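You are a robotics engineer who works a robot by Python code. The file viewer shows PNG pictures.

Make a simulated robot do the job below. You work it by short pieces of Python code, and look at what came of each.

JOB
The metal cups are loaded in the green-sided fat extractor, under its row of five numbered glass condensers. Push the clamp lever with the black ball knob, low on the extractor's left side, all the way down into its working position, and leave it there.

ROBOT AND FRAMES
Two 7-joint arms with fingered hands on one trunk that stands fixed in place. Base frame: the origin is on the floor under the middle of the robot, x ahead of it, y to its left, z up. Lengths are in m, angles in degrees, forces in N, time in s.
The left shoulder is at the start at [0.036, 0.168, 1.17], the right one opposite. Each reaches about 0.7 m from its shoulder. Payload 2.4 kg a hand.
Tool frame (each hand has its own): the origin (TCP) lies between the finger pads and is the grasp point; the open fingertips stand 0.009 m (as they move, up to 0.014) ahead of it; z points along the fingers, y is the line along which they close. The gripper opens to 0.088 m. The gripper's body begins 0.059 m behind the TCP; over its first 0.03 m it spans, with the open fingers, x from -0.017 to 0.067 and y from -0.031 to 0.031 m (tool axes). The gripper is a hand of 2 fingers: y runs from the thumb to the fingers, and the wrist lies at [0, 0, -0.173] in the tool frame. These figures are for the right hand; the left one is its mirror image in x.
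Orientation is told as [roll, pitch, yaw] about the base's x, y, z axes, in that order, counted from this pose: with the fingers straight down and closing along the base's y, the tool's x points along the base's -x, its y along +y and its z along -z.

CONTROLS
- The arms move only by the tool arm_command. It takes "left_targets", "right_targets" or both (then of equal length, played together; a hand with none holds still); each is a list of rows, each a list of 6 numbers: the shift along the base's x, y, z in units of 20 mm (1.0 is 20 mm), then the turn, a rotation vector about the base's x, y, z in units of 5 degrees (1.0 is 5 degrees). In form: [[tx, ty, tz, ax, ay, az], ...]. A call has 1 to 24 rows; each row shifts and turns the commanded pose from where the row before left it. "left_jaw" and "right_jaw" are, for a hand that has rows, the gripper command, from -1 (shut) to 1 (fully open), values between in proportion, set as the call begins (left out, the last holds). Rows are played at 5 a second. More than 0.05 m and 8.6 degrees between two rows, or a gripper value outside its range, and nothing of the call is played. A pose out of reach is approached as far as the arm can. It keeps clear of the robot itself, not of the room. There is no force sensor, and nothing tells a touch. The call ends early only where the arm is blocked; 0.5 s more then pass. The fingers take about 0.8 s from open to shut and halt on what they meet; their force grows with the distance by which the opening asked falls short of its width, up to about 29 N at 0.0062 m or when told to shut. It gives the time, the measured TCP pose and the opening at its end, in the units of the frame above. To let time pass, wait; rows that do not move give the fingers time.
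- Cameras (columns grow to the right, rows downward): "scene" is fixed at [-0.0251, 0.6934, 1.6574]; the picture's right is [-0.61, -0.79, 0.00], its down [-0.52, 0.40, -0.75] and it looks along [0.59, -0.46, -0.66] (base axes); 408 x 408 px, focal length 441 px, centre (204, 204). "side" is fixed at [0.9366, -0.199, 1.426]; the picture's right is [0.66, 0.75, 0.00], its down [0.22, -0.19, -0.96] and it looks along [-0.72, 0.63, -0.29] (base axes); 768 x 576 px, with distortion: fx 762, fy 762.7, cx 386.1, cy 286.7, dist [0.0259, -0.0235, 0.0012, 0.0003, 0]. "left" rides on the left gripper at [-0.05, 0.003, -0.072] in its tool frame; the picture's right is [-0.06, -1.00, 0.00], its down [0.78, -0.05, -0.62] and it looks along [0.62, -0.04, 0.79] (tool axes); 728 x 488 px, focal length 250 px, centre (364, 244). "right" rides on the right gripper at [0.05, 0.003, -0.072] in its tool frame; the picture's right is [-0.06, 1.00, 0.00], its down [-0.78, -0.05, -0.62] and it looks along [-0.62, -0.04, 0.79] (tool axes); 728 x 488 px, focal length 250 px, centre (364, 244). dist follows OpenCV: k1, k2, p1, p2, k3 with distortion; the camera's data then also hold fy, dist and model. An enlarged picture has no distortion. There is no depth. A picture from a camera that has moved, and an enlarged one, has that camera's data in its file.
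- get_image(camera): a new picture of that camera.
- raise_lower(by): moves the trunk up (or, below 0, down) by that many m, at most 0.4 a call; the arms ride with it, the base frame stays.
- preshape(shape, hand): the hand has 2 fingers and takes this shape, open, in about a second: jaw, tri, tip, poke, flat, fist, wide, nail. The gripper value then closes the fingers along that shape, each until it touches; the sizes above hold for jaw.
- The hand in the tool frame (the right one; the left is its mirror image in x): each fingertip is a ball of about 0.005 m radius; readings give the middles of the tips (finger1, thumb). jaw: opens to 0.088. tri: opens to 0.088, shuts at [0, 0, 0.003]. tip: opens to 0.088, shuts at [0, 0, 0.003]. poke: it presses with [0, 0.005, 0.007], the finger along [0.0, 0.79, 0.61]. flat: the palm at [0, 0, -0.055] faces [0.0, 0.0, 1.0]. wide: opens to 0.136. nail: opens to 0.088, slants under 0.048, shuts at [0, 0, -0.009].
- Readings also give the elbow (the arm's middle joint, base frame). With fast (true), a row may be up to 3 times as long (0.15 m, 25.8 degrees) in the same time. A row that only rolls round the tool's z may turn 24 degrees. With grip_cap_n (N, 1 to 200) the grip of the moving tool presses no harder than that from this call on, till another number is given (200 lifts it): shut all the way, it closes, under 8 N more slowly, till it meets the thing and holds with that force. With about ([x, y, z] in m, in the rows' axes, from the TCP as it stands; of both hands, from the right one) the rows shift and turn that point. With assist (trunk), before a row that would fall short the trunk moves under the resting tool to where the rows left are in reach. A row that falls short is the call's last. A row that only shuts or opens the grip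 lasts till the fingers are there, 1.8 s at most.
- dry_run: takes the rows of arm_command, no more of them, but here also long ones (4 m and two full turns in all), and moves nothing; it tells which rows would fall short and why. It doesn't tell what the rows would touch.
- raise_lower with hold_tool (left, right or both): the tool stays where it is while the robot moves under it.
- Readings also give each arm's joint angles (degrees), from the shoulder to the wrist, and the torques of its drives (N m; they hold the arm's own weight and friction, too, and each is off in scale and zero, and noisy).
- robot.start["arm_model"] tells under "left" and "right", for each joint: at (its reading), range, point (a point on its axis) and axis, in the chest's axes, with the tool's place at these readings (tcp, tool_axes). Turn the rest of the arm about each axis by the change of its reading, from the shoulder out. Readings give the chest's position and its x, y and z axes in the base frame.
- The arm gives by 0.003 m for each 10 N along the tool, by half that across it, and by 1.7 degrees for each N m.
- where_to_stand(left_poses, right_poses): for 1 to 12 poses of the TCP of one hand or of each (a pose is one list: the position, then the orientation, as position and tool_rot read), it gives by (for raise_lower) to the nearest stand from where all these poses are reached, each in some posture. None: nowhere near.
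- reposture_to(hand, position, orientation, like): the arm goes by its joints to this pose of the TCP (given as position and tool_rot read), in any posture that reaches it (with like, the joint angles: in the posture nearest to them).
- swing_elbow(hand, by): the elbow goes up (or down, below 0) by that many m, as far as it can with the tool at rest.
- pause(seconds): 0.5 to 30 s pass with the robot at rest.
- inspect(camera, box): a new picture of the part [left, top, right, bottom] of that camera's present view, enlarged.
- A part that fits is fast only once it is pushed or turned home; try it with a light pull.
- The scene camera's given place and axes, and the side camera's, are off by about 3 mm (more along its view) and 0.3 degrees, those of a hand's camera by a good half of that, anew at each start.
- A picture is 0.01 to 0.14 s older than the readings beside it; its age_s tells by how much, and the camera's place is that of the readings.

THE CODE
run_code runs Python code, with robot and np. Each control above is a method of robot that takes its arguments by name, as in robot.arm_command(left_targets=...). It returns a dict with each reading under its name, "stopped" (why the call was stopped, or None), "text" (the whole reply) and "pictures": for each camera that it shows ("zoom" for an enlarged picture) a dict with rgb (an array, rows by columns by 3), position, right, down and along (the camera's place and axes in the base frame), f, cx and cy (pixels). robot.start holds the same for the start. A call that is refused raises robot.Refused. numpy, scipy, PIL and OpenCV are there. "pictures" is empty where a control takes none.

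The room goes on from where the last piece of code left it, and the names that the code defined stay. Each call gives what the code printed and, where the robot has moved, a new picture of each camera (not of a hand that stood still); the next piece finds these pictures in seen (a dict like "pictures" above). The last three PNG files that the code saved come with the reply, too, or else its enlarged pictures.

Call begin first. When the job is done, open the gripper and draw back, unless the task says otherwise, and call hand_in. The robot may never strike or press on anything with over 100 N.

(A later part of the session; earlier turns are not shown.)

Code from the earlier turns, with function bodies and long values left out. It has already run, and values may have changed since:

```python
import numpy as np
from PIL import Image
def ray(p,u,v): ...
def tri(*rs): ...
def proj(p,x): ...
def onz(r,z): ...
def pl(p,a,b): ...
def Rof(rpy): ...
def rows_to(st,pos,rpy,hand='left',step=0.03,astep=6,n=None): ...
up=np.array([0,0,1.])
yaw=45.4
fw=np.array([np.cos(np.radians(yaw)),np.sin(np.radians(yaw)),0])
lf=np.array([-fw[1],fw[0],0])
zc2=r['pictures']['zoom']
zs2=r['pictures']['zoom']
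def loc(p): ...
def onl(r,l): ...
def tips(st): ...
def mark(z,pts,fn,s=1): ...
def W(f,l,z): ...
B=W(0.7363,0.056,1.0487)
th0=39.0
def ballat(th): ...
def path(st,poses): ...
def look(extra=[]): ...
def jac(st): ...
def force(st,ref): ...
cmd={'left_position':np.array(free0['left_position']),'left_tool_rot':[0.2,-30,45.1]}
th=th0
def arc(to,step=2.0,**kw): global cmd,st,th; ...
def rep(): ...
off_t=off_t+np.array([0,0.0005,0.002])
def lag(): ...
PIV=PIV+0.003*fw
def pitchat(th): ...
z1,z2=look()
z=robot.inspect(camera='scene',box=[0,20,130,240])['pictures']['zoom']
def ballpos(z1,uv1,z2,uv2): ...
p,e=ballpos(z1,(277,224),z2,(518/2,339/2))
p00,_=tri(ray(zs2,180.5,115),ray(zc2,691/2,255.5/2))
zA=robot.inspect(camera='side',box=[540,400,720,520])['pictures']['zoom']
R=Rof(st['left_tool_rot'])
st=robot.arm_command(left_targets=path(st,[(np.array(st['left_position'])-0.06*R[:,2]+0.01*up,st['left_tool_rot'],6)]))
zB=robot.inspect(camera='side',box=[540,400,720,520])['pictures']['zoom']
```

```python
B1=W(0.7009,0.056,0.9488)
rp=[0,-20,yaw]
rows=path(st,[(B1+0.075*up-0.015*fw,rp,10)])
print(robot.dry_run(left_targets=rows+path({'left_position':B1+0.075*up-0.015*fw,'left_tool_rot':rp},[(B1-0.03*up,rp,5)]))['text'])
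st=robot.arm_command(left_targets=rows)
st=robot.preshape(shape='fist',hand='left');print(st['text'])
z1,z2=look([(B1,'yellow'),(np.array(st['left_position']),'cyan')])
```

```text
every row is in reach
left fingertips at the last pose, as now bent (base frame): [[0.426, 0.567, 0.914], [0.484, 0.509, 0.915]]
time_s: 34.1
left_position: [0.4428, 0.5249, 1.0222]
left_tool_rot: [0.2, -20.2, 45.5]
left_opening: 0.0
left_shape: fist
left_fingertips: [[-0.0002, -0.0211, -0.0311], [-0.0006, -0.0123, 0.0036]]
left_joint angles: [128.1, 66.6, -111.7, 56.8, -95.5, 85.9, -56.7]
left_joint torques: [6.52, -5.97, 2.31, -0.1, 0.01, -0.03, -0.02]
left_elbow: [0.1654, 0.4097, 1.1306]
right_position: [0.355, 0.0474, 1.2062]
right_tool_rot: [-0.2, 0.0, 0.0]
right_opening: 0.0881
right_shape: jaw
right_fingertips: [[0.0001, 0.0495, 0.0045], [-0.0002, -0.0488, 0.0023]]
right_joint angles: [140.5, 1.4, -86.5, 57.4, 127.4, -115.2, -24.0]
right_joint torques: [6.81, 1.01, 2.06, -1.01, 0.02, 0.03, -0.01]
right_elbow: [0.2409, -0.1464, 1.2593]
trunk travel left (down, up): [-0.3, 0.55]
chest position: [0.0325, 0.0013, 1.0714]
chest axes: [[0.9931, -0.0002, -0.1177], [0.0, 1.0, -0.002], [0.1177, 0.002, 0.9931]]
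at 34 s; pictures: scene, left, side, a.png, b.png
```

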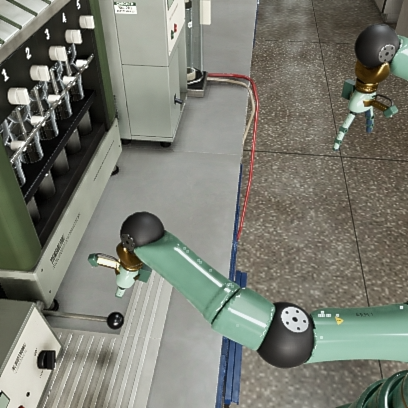

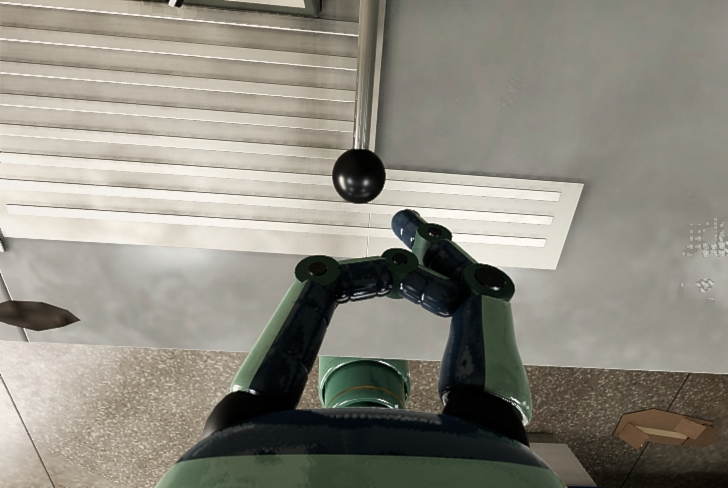

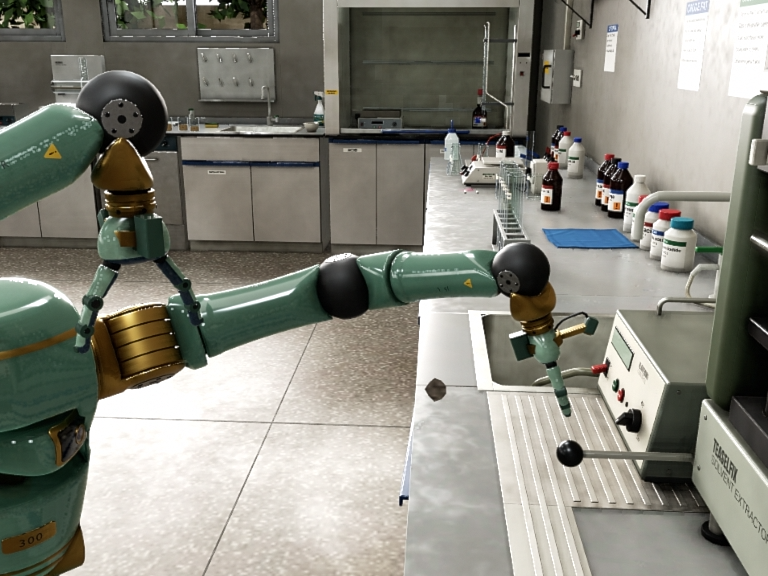

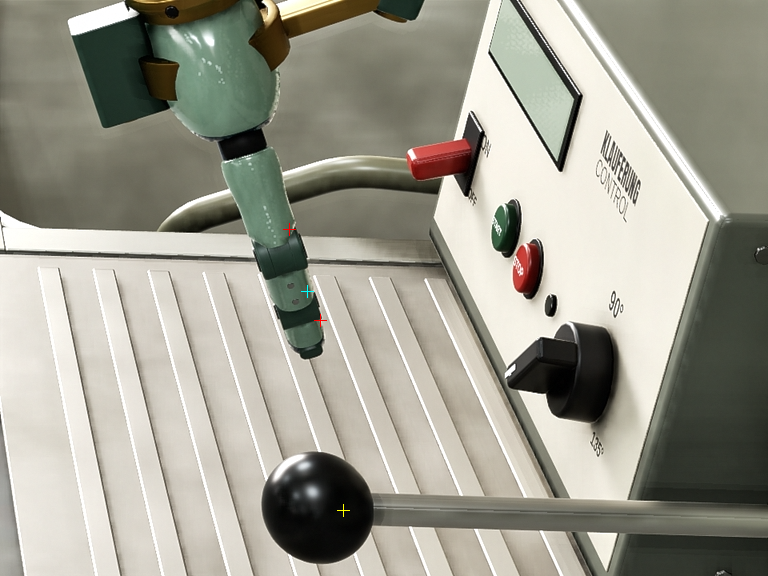

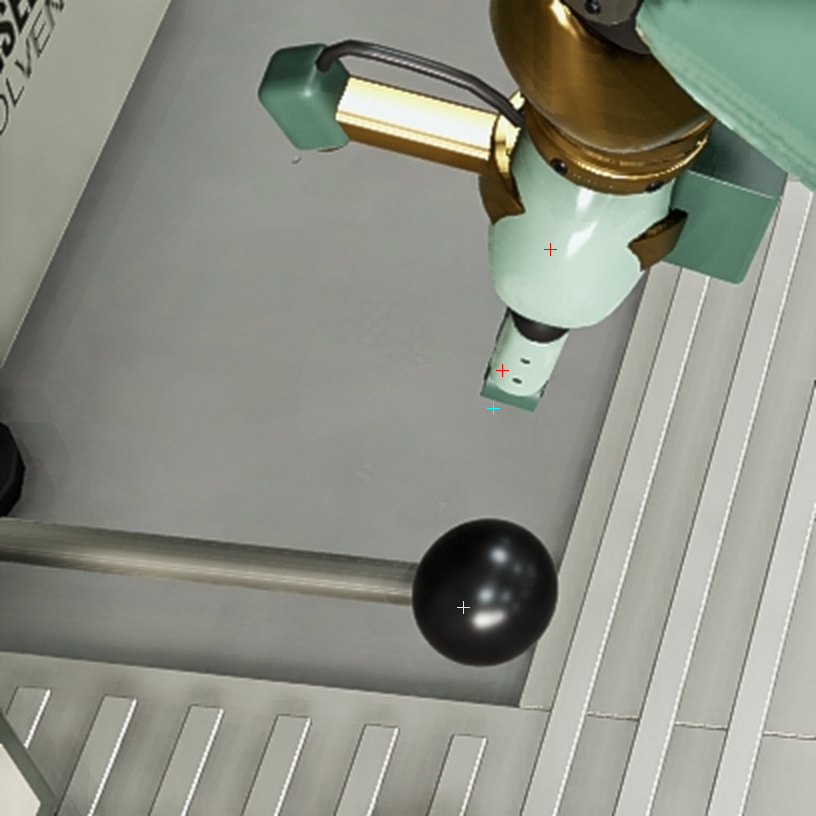

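```python
rp=[0,-18,yaw];R=Rof(rp)
C=B1+0.036*fw-0.0008*up           # rod centre behind the ball
ct=np.array([0,0.0015,-0.012])    # where the rod's centre will lie in the tool frame
T=C-R@ct
st=robot.arm_command(left_targets=path(st,[(T+0.045*up,rp,4)]))
st=robot.arm_command(left_targets=path(st,[(T+0.027*up,rp,3)]));print(st['text'],loc(T))
z1,z2=look([(C,'yellow')])
z=robot.inspect(camera='left',box=[270,150,470,330])['pictures']['zoom'];mark(z,[(C,'yellow'),(B1,'cyan')],'c.png')
```

```text
time_s: 36.2
left_position: [0.4729, 0.5559, 0.9875]
left_tool_rot: [-0.3, -18.5, 45.2]
left_opening: 0.0
left_shape: fist
left_fingertips: [[0.0005, -0.0156, -0.0355], [-0.0004, -0.0047, -0.0007]]
left_joint angles: [111.2, 47.3, -107.3, 12.0, -84.2, 79.7, -80.9]
left_joint torques: [8.27, -3.06, 0.78, -0.32, 0.03, 0.0, -0.02]
left_elbow: [0.2433, 0.35, 1.1128]
left hand out of reach, approached as far as the arm can: row 1 (row 1: the arm is stretched; short by 0.005 m and 0.0 degrees)
right_position: [0.355, 0.0474, 1.2062]
right_tool_rot: [-0.2, 0.0, 0.0]
right_opening: 0.0881
right_shape: jaw
right_fingertips: [[0.0001, 0.0495, 0.0045], [-0.0002, -0.0488, 0.0023]]
right_joint angles: [140.3, 1.5, -86.5, 57.9, 127.4, -114.9, -23.7]
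right_joint torques: [6.82, 1.14, 2.09, -1.02, 0.03, 0.03, -0.03]
right_elbow: [0.2416, -0.1473, 1.2579]
left joints allow a turn about the tool's z of: [90.0, -250.0]
trunk travel left (down, up): [-0.3, 0.55]
chest position: [0.0325, 0.0019, 1.0731]
chest axes: [[0.9931, -0.0002, -0.1171], [0.0, 1.0, -0.0018], [0.1171, 0.0018, 0.9931]] [0.7406 0.0545 0.9366]
at 36 s; pictures: scene, left, side, a.png, b.png, c.png
```

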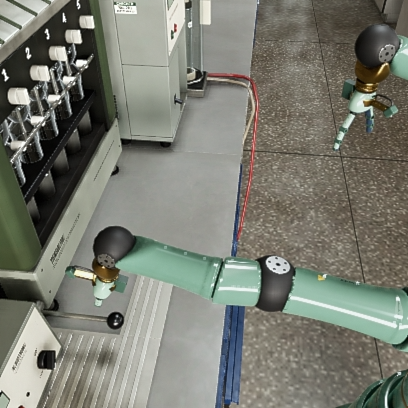

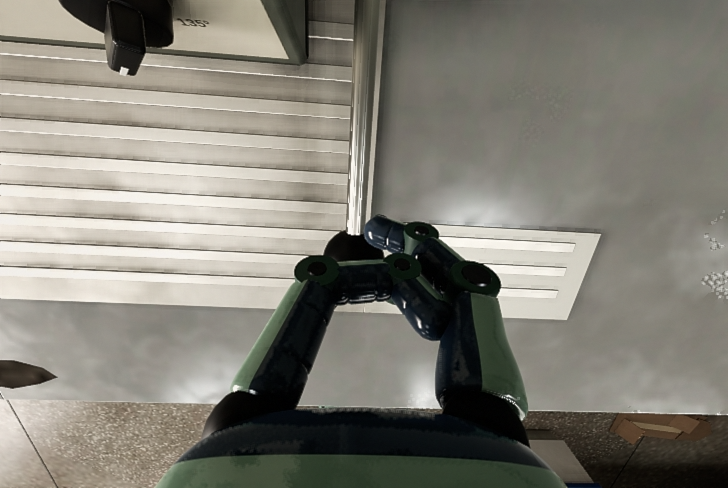

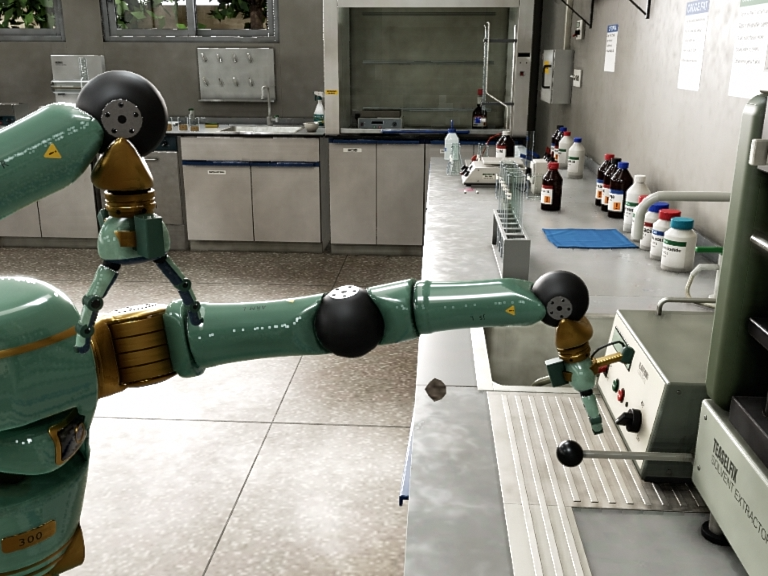

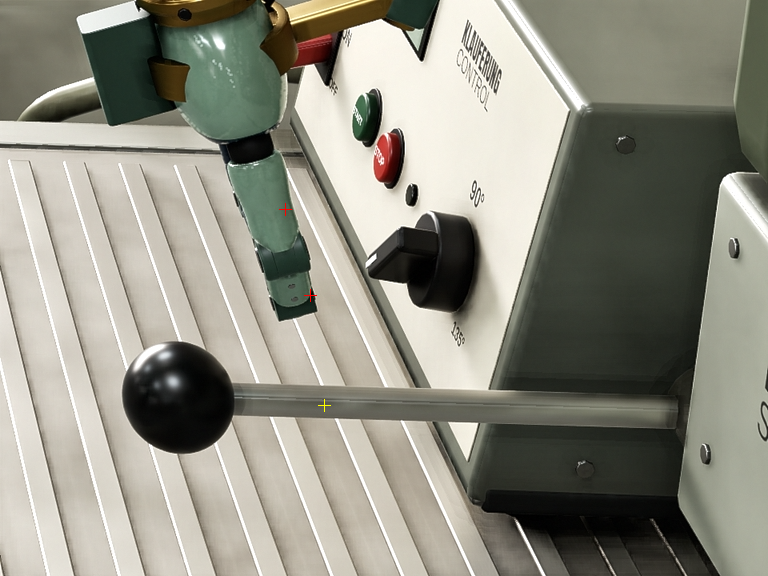

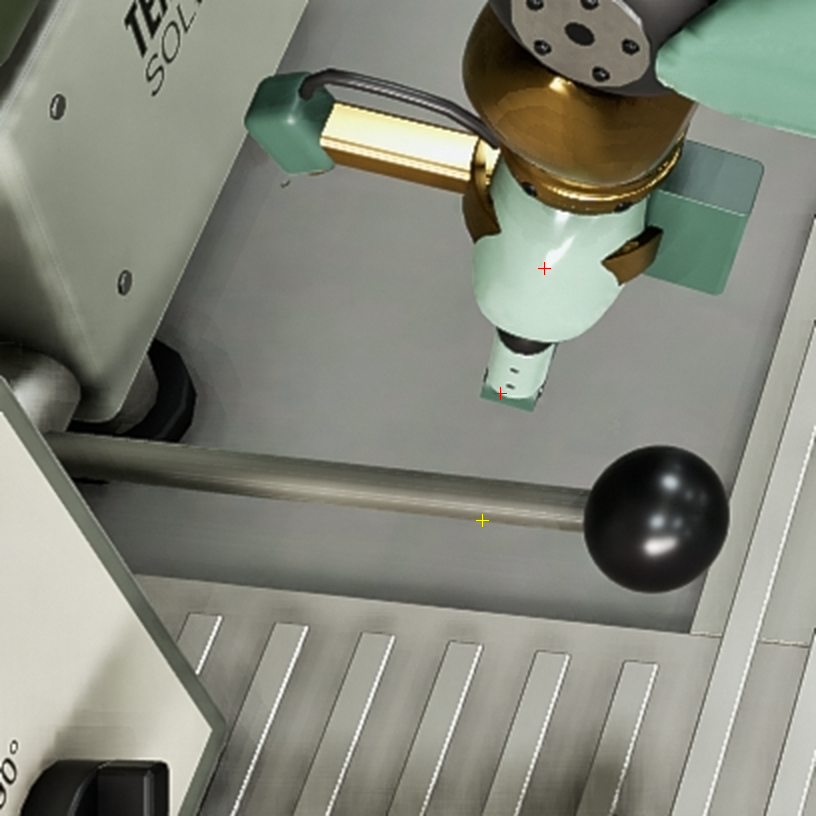

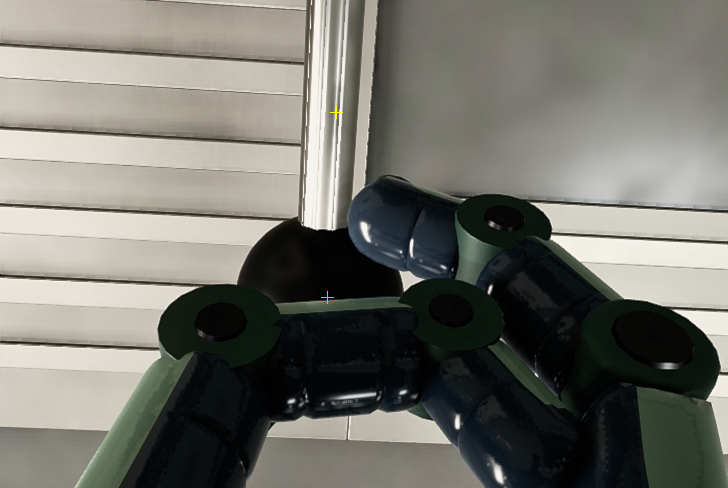

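```python
rp=[0,-32,yaw];R=Rof(rp)
C=W(0.7009+0.033,0.057,0.948)
ct=np.array([0,0.0065,-0.011])
T=C-R@ct
# leave the stretched pose first
st=robot.arm_command(left_targets=path(st,[(T+0.05*up-0.01*fw,rp,4)]));print(st['left_position'],T+0.05*up-0.01*fw,st['left_tool_rot'])
rows=path(st,[(T+0.024*up,rp,4)])
print(robot.dry_run(left_targets=rows+[[0,0,-0.5,0,0,0]]*7)['text'])
st=robot.arm_command(left_targets=rows);print(st['text'],T+0.024*up)
z1,z2=look([(C,'yellow')])
z=robot.inspect(camera='left',box=[270,150,470,330])['pictures']['zoom'];mark(z,[(C,'yellow'),(B1,'cyan')],'c.png')
```

```text
[0.4752, 0.5549, 0.9876] [0.4764 0.555  0.9887] [0.3, -32.0, 45.7]
every row is in reach
left fingertips at the last pose, as now bent (base frame): [[0.481, 0.537, 0.924], [0.487, 0.558, 0.894]]
time_s: 38.6
left_position: [0.4834, 0.5617, 0.9637]
left_tool_rot: [-0.1, -32.5, 45.4]
left_opening: 0.0
left_shape: fist
left_fingertips: [[0.0005, -0.0156, -0.0355], [-0.0004, -0.0047, -0.0007]]
left_joint angles: [118.1, 64.9, -117.3, 51.6, -95.8, 61.6, -55.6]
left_joint torques: [6.63, -4.36, 2.22, -0.58, 0.0, -0.09, -0.06]
left_elbow: [0.1817, 0.4027, 1.1074]
right_position: [0.3551, 0.0474, 1.2062]
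right_tool_rot: [-0.2, 0.0, 0.0]
right_opening: 0.0881
right_shape: jaw
right_fingertips: [[0.0001, 0.0495, 0.0045], [-0.0002, -0.0488, 0.0023]]
right_joint angles: [140.5, 1.4, -86.6, 57.6, 127.5, -115.0, -23.9]
right_joint torques: [7.08, 1.11, 2.13, -0.8, 0.04, 0.03, 0.0]
right_elbow: [0.2415, -0.1504, 1.2583]
left joints allow a turn about the tool's z of: [110.0, -230.0]
trunk travel left (down, up): [-0.3, 0.55]
chest position: [0.0331, 0.0032, 1.0726]
chest axes: [[0.9931, -0.0002, -0.1175], [0.0, 1.0, -0.002], [0.1175, 0.002, 0.9931]] [0.4834 0.5622 0.9627]
at 39 s; pictures: scene, left, side, a.png, b.png, c.png
```

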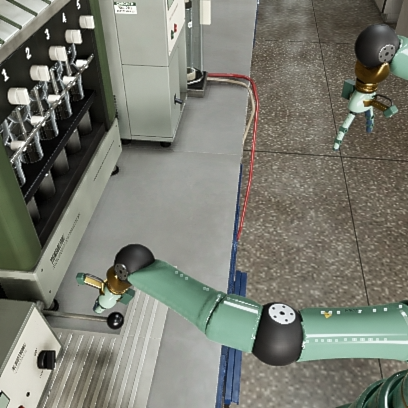

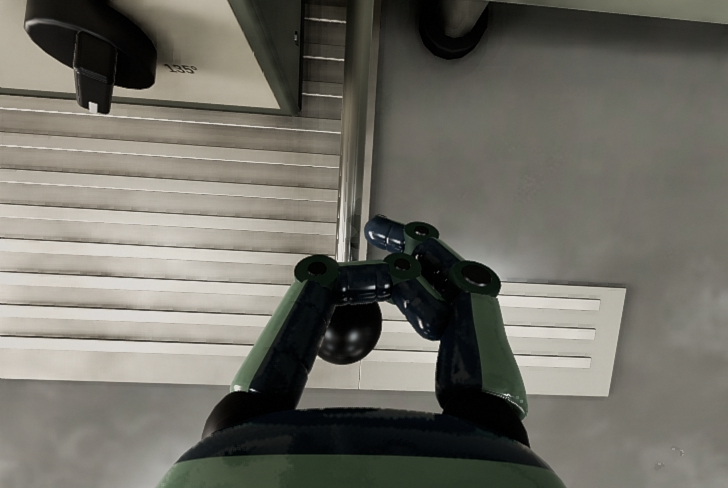

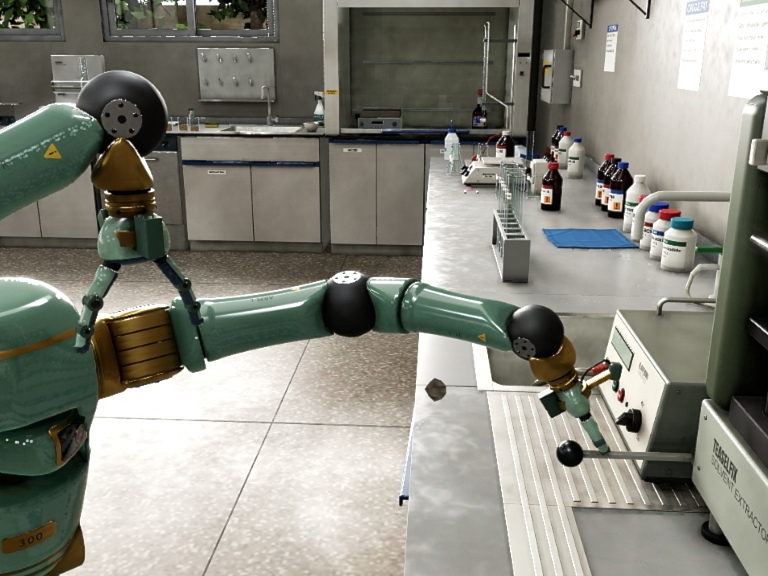

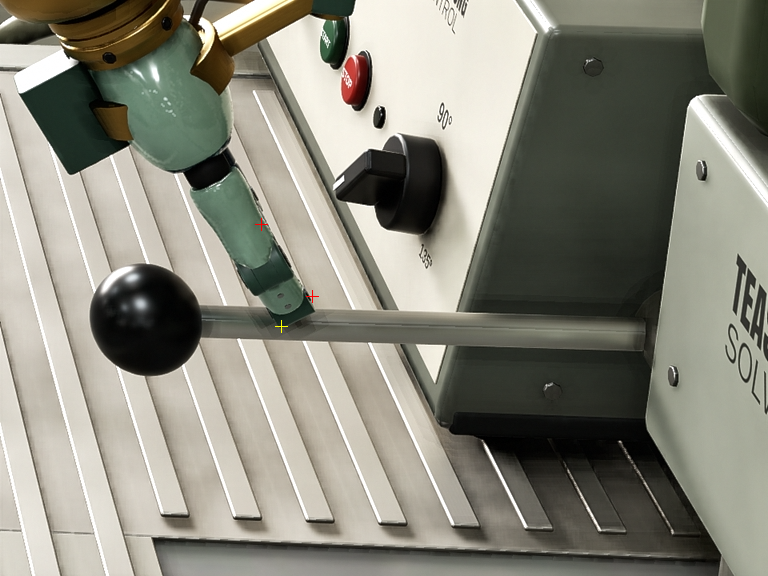

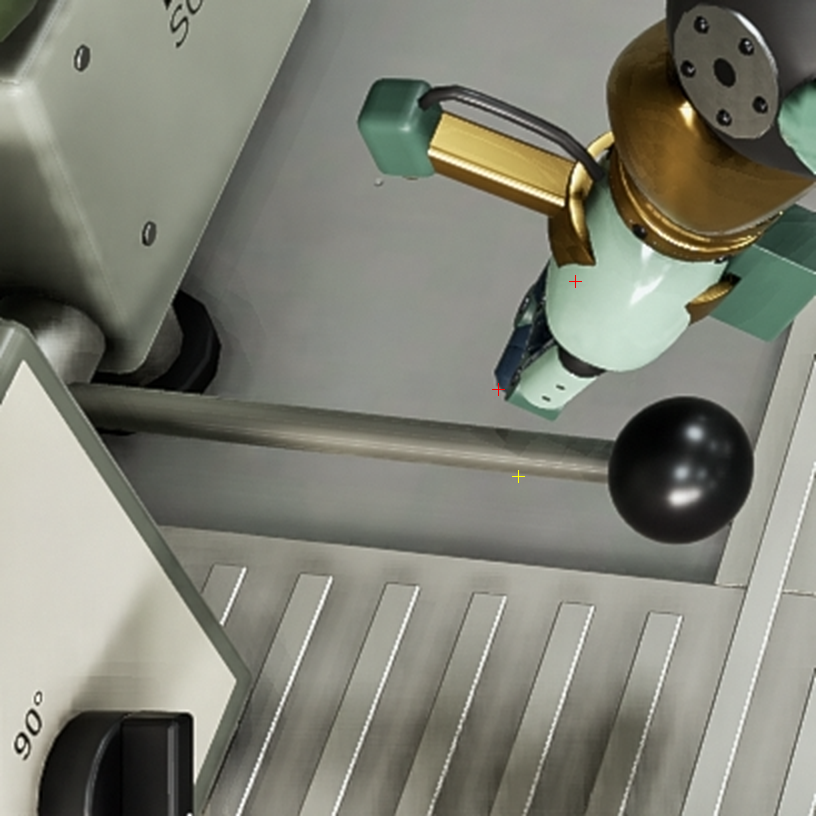

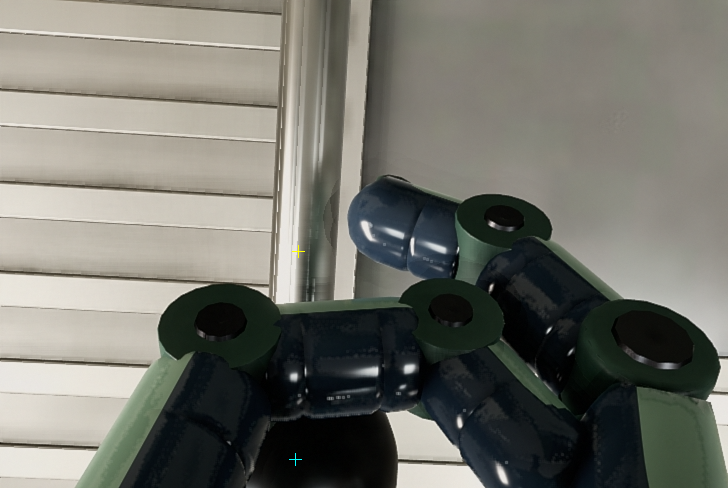

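```python
import cv2
from scipy import ndimage as ni
def ballpix(save=None):
    z=robot.inspect(camera='side',box=[530,410,650,510])['pictures']['zoom']
    g=z['rgb'].astype(float).max(2);m=ni.binary_fill_holes(g<62)
    dt=ni.distance_transform_edt(m);v,u=np.unravel_index(dt.argmax(),dt.shape)
    if save: Image.fromarray(z['rgb']).save(save)
    p=loc(onl(ray(z,u,v),0.0553));return u,v,dt.max(),p
print(ballpix())
free1=st;cmd={'left_position':np.array(st['left_position']),'left_tool_rot':st['left_tool_rot']}
def press(dz,df=0):
    global st
    d=-dz*up+df*fw
    st=robot.arm_command(left_targets=[list(map(float,np.r_[d/0.02/2,0,0,0]))]*2);cmd['left_position']=cmd['left_position']+d
    F=loc(force(st,free1));e=loc(np.array(st['left_position'])-cmd['left_position'])
    print('z cmd %.4f'%cmd['left_position'][2],st['stopped'],'err',e,'F',F.round(1),st['left_tool_rot'],st['left_fingertips'],ballpix())
    return F,e
for dz in (0.008,0.008,0.004,0.004,0.004,0.004,0.003,0.003):
    F,e=press(dz)
    if F[2]<-15 or e[2]>0.005 or st['stopped']:break
z1,z2=look()
z=robot.inspect(camera='left',box=[270,150,470,330])['pictures']['zoom'];mark(z,[],'c.png')
```

```text
(np.int64(767), np.int64(358), np.float64(67.23094525588644), array([0.8009, 0.0553, 0.9277]))
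z cmd 0.9557 None err [-0.0002  0.0001 -0.0005] F [-0.3  0.5  0. ] [-0.1, -32.5, 45.4] [[0.0005, -0.0156, -0.0355], [-0.0004, -0.0047, -0.0007]] (np.int64(766), np.int64(357), np.float64(68.0), array([0.8007, 0.0553, 0.928 ]))
z cmd 0.9477 None err [ 0.0004 -0.0001  0.0012] F [-1.5  1.1  1.1] [-0.1, -32.5, 45.4] [[0.0005, -0.0156, -0.0355], [-0.0004, -0.0047, -0.0007]] (np.int64(766), np.int64(357), np.float64(68.0), array([0.8007, 0.0553, 0.928 ]))
z cmd 0.9437 None err [ 0.0011  0.0001 -0.0005] F [ 0.1  0.8 -0.1] [-0.1, -32.5, 45.4] [[0.0005, -0.0156, -0.0355], [-0.0004, -0.0047, -0.0007]] (np.int64(766), np.int64(357), np.float64(68.0), array([0.8007, 0.0553, 0.928 ]))
z cmd 0.9397 None err [0.0006 0.001  0.    ] F [0.  0.2 0.1] [-0.1, -32.5, 45.4] [[0.0005, -0.0156, -0.0355], [-0.0004, -0.0047, -0.0007]] (np.int64(766), np.int64(357), np.float64(68.0), array([0.8007, 0.0553, 0.928 ]))
z cmd 0.9357 None err [0.0009 0.0005 0.0011] F [-0.2  0.9 -0.4] [-0.1, -32.5, 45.4] [[0.0005, -0.0146, -0.0377], [-0.0004, -0.0047, -0.0007]] (np.int64(767), np.int64(359), np.float64(66.64082832618455), array([0.8009, 0.0553, 0.9275]))
z cmd 0.9317 None err [ 0.0003 -0.0004  0.0004] F [ 0.4  0.4 -0.8] [-0.1, -32.5, 45.4] [[0.0003, -0.012, -0.0573], [-0.0002, -0.0037, -0.0013]] (np.int64(767), np.int64(359), np.float64(66.64082832618455), array([0.8009, 0.0553, 0.9275]))
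z cmd 0.9287 None err [ 0.0007 -0.0001  0.    ] F [ 0.2  0.9 -1.2] [0.0, -32.5, 45.4] [[0.0003, -0.012, -0.0573], [-0.0002, -0.0037, -0.0013]] (np.int64(275), np.int64(289), np.float64(65.7419196555744), array([0.695 , 0.0553, 0.9408]))
z cmd 0.9257 None err [ 0.0013 -0.0014  0.0013] F [-2.2  2.5 -1.5] [-0.1, -32.5, 45.4] [[0.0003, -0.012, -0.0573], [-0.0002, -0.0037, -0.0013]] (np.int64(274), np.int64(298), np.float64(65.27633568147036), array([0.695 , 0.0553, 0.9386]))
at 45 s; pictures: scene, left, side, a.png, b.png, c.png
```

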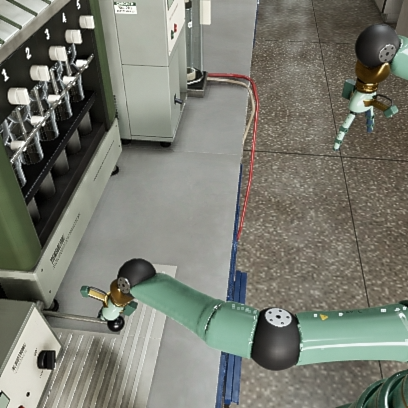

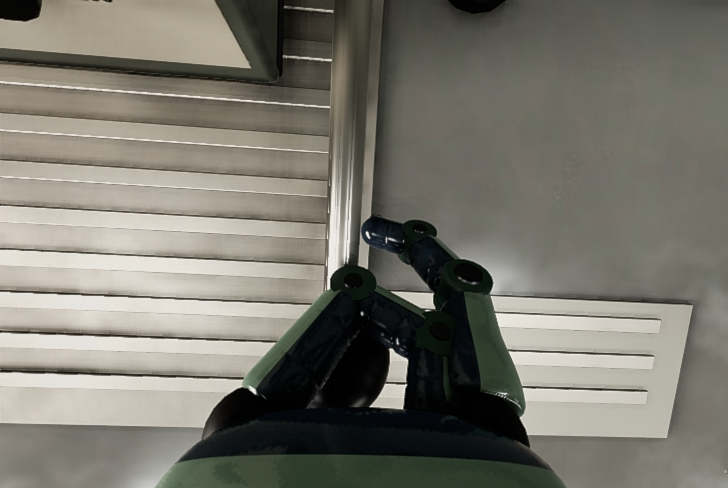

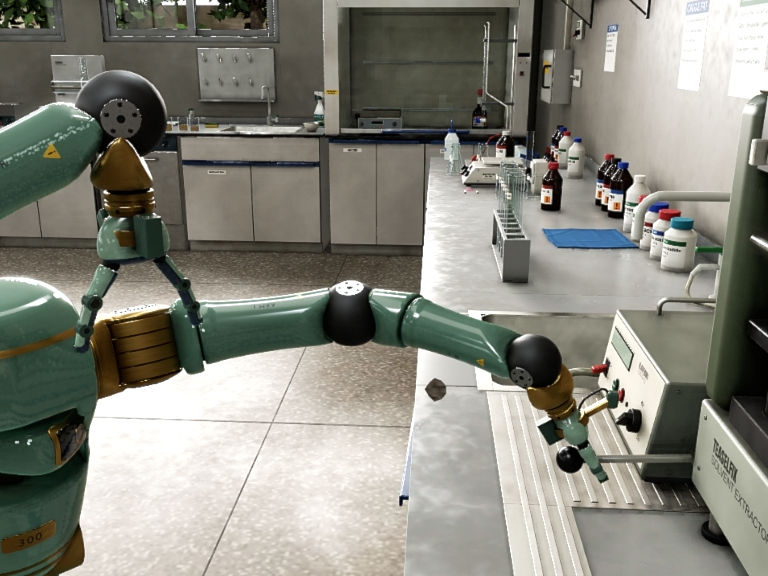

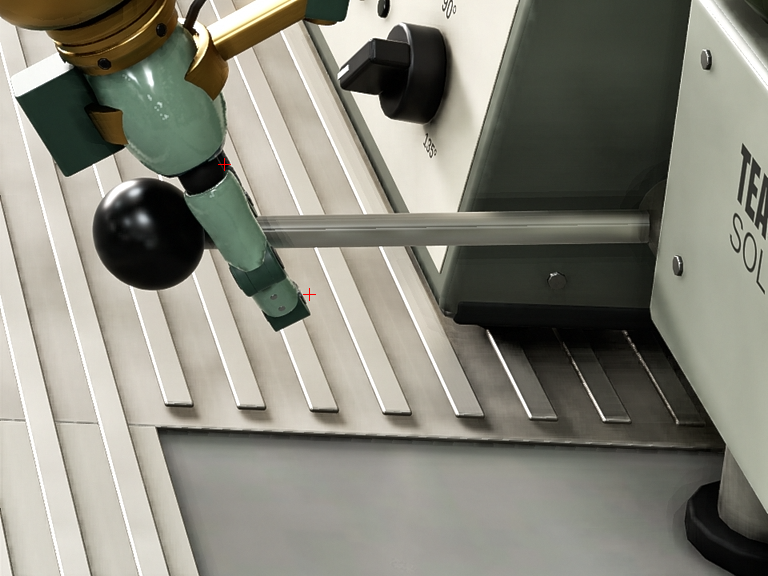

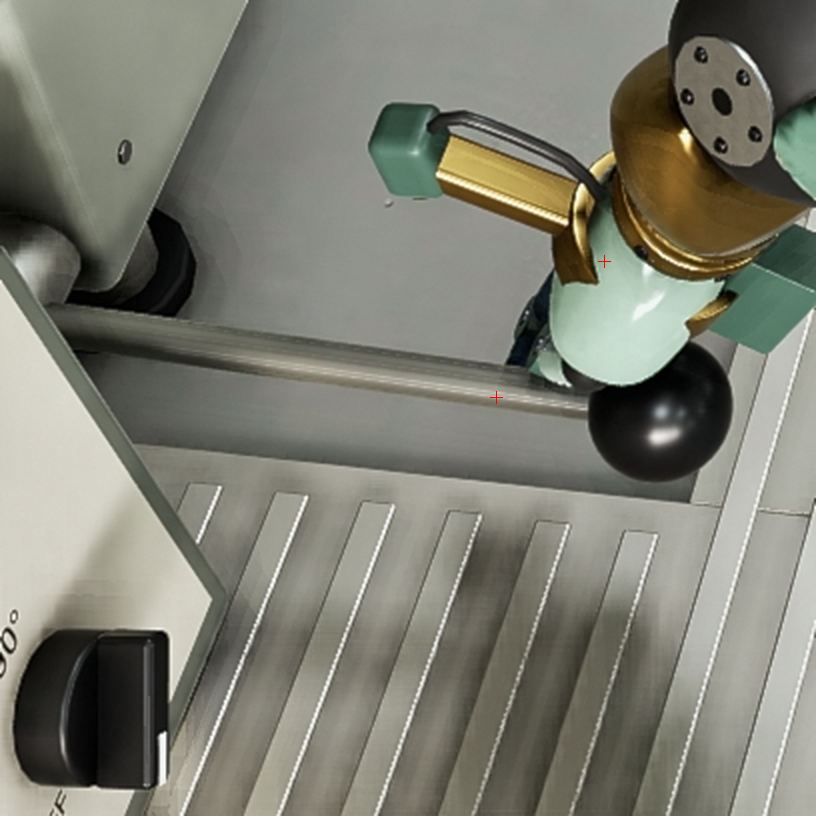

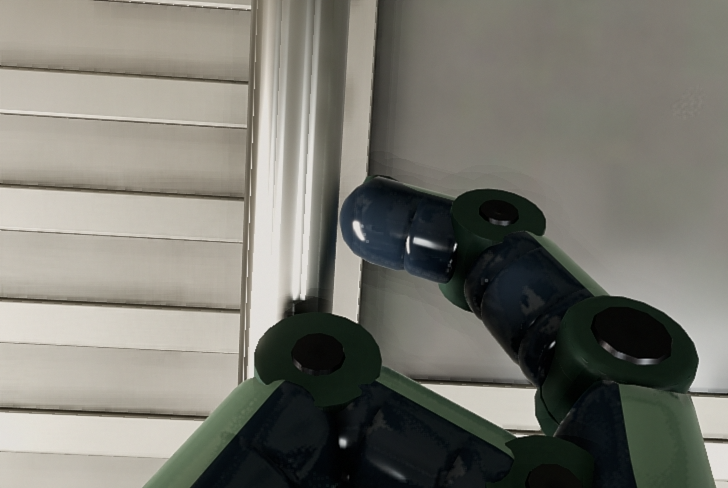

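```python
def ballpix(save=None):
    z=robot.inspect(camera='side',box=[530,410,650,510])['pictures']['zoom']
    g=z['rgb'].astype(float).max(2);m=ni.binary_fill_holes(g<62);m[:,400:]=0
    dt=ni.distance_transform_edt(m);v,u=np.unravel_index(dt.argmax(),dt.shape)
    if save: Image.fromarray(z['rgb']).save(save)
    p=loc(onl(ray(z,u,v),0.0553));return int(u),int(v),round(float(dt.max()),1),p
for dz in (0.003,0.003,0.003,0.003):
    F,e=press(dz)
    if F[2]<-15 or e[2]>0.005 or st['stopped']:break
z1,z2=look()
z=robot.inspect(camera='left',box=[270,150,470,330])['pictures']['zoom'];mark(z,[],'c.png')
```

```text
z cmd 0.9227 None err [ 0.0009 -0.0016  0.0039] F [ 0.   1.6 -9.1] [-0.1, -32.5, 45.4] [[0.0003, -0.012, -0.0573], [-0.0002, -0.0037, -0.0013]] (274, 298, 65.4, array([0.695 , 0.0553, 0.9386]))
z cmd 0.9197 None err [-0.0009 -0.0023  0.0058] F [ -0.2   4.6 -10.2] [-0.3, -32.2, 45.3] [[0.0003, -0.012, -0.0573], [-0.0002, -0.0037, -0.0013]] (268, 299, 64.1, array([0.6937, 0.0553, 0.9383]))
at 46 s; pictures: scene, side, a.png, b.png, c.png
```

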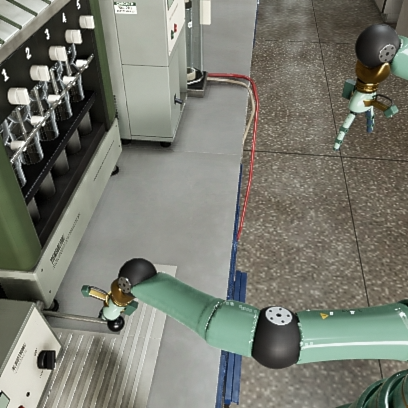

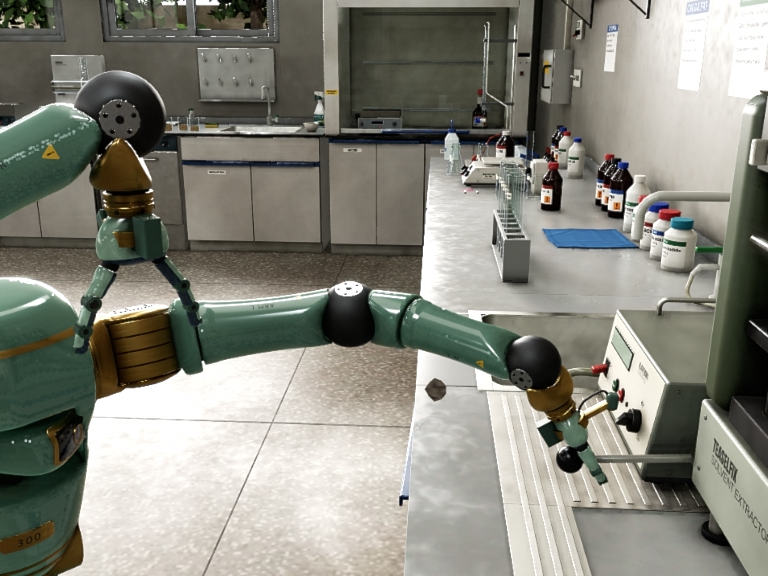

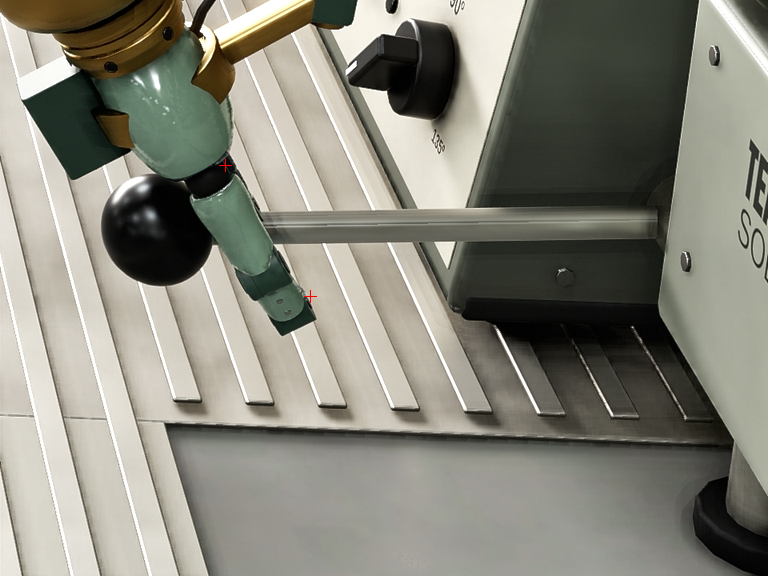

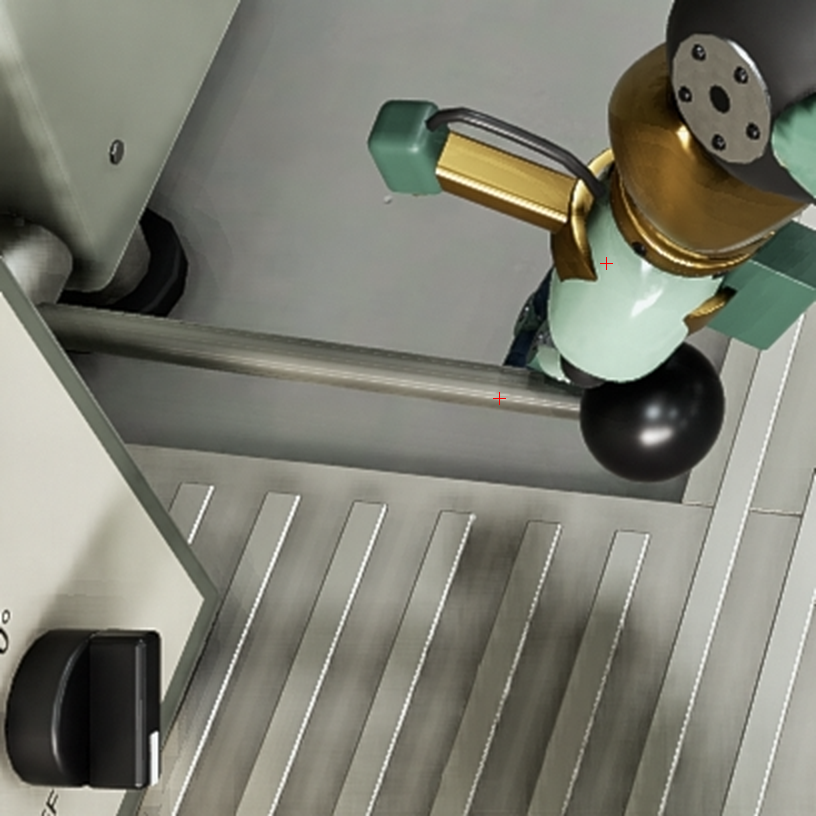

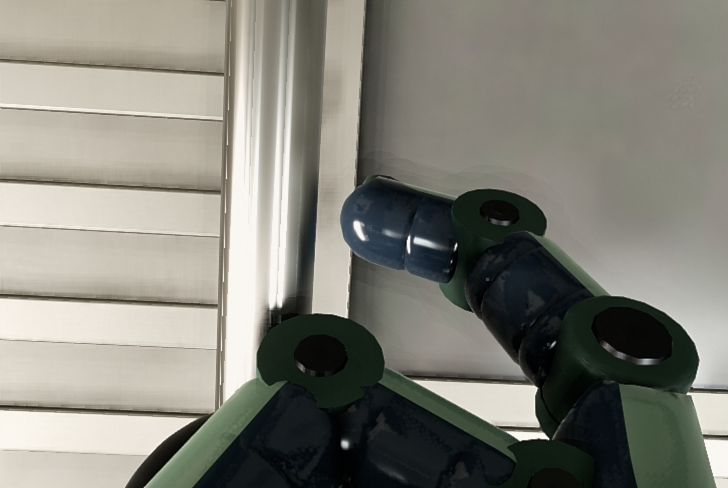

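```python
def shift(d,n=2):
    global st
    st=robot.arm_command(left_targets=[list(map(float,np.r_[d/0.02/n,0,0,0]))]*n);cmd['left_position']=cmd['left_position']+d
shift(0.011*up,3);print(loc(force(st,free1)),ballpix())
shift(0.0025*lf+0.004*fw);print(loc(np.array(st['left_position'])-cmd['left_position']))
free1=st
for dz in (0.004,0.003,0.003,0.003,0.002,0.002):
    F,e=press(dz)
    if F[2]<-22 or e[2]>0.011 or abs(e[1])>0.004 or st['stopped']:break
z1,z2=look()
z=robot.inspect(camera='left',box=[270,150,470,330])['pictures']['zoom'];mark(z,[],'c.png')
```

```text
[-0.9238  0.4536  0.8672] (275, 298, 65.1, array([0.6952, 0.0553, 0.9386]))
[0.0002 0.0007 0.0004]
z cmd 0.9267 None err [ 0.0007 -0.0004  0.002 ] F [-0.4  0.6 -2.4] [-0.3, -32.3, 45.4] [[0.0003, -0.012, -0.0573], [-0.0002, -0.0037, -0.0013]] (276, 297, 65.4, array([0.6954, 0.0553, 0.9389]))
z cmd 0.9237 None err [ 0.0005 -0.0005  0.0048] F [-0.9 -0.4 -7.6] [-0.3, -32.3, 45.4] [[0.0003, -0.012, -0.0573], [-0.0002, -0.0037, -0.0013]] (276, 297, 65.4, array([0.6954, 0.0553, 0.9389]))
z cmd 0.9207 None err [ 0.0002 -0.0006  0.0077] F [  0.3  -0.2 -14.5] [-0.2, -32.3, 45.3] [[0.0003, -0.012, -0.0573], [-0.0002, -0.0037, -0.0013]] (274, 298, 65.5, array([0.695 , 0.0553, 0.9386]))
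z cmd 0.9177 None err [-0.0014 -0.0008  0.01  ] F [  0.   -1.6 -21.9] [-0.4, -32.3, 45.3] [[0.0003, -0.012, -0.0573], [-0.0002, -0.0037, -0.0013]] (276, 297, 65.4, array([0.6954, 0.0553, 0.9389]))
z cmd 0.9157 None err [-0.0017 -0.0009  0.0119] F [ -0.6  -2.6 -26.6] [-0.5, -32.2, 45.4] [[0.0003, -0.012, -0.0573], [-0.0002, -0.0037, -0.0013]] (276, 297, 65.4, array([0.6954, 0.0553, 0.9389]))
at 52 s; pictures: scene, left, side, a.png, b.png, c.png
```

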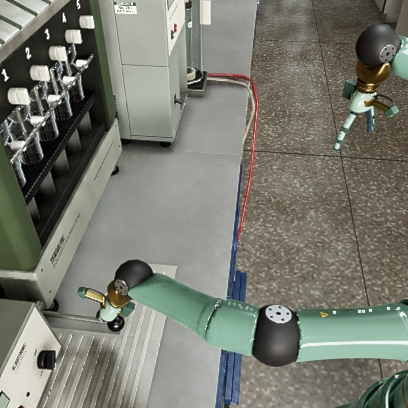

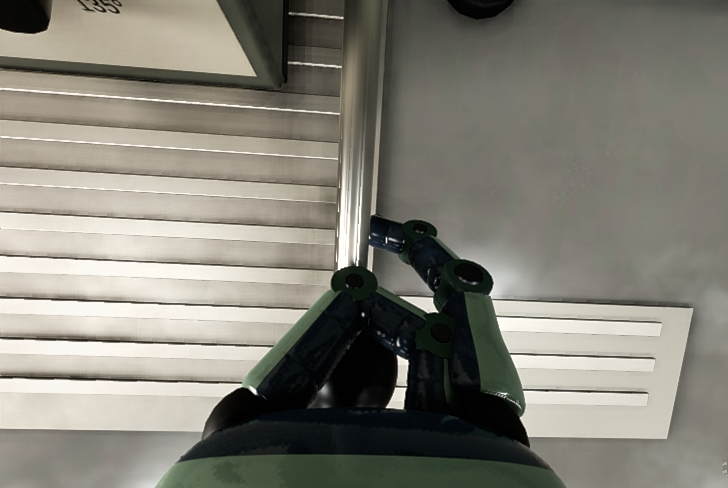

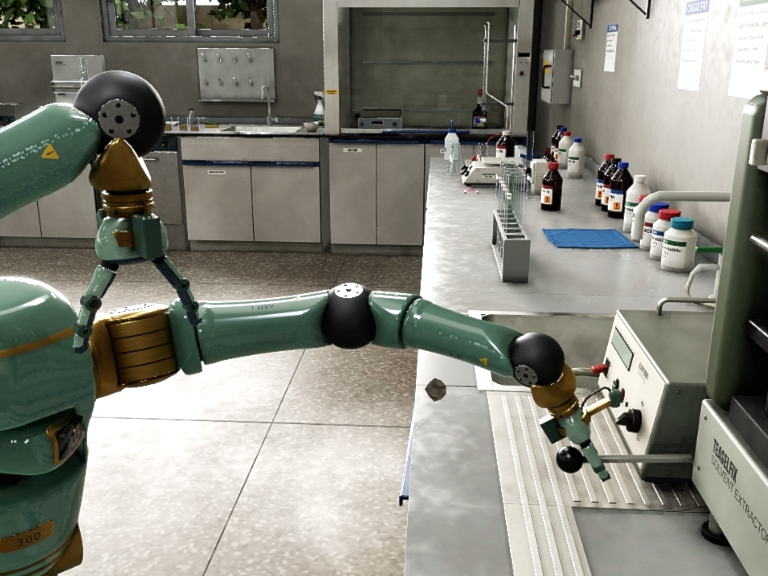

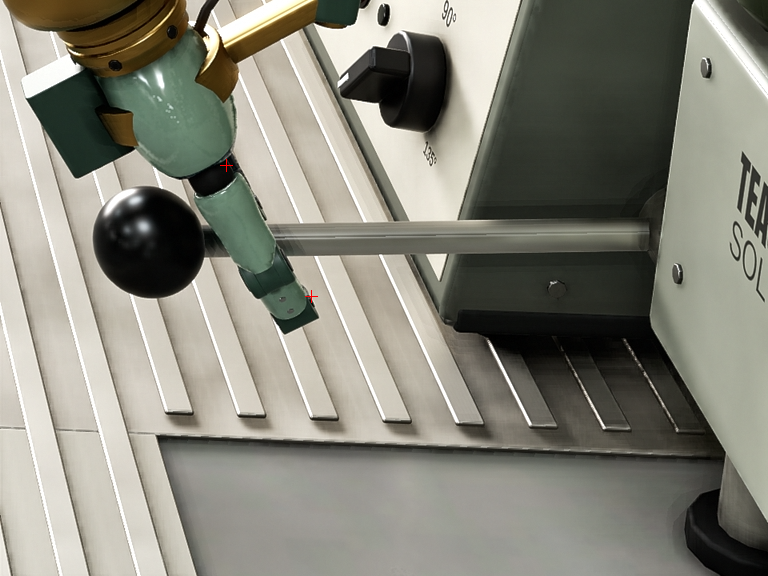

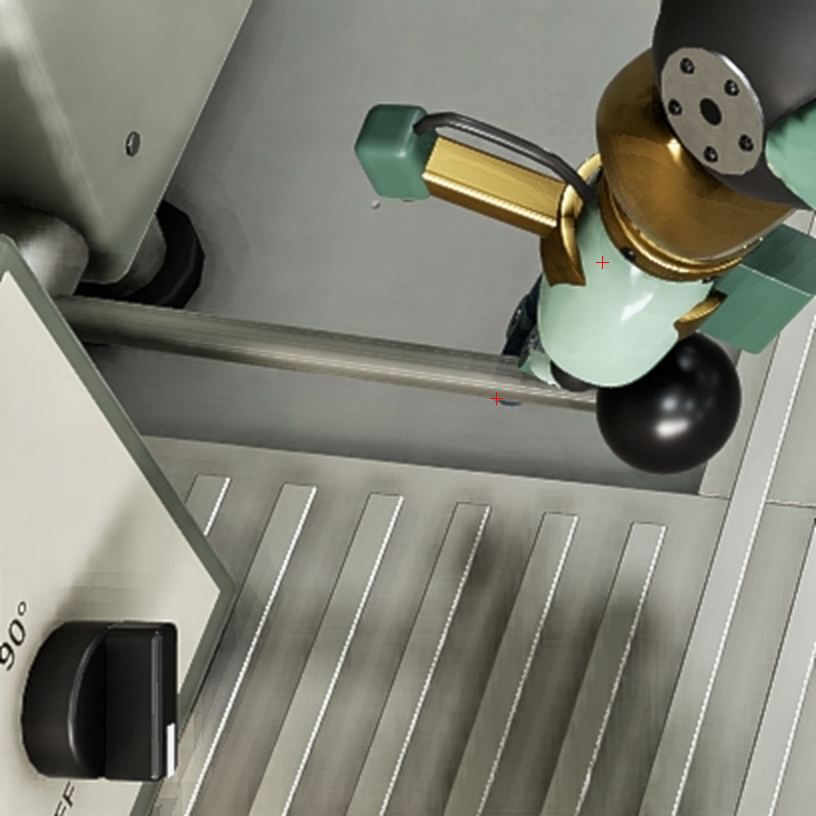

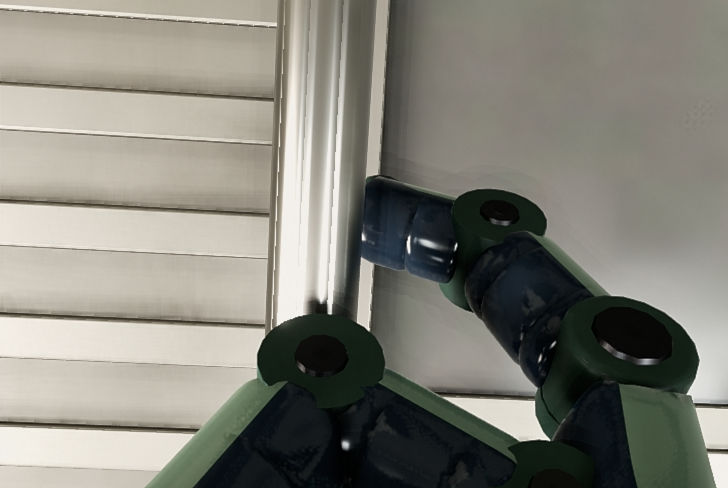

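```python
shift(0.016*up,4);print(loc(force(st,free1)),ballpix())
shift(-0.009*lf,3);print(loc(force(st,free1)),ballpix())
z=robot.inspect(camera='left',box=[270,150,470,330])['pictures']['zoom'];mark(z,[],'c.png')
```

```text
[-0.9103  0.7437  0.8084] (275, 298, 65.3, array([0.6952, 0.0553, 0.9386]))
[-0.3872  0.0797  0.283 ] (276, 298, 64.5, array([0.6954, 0.0553, 0.9386]))
at 54 s; pictures: scene, left, side, c.png
```

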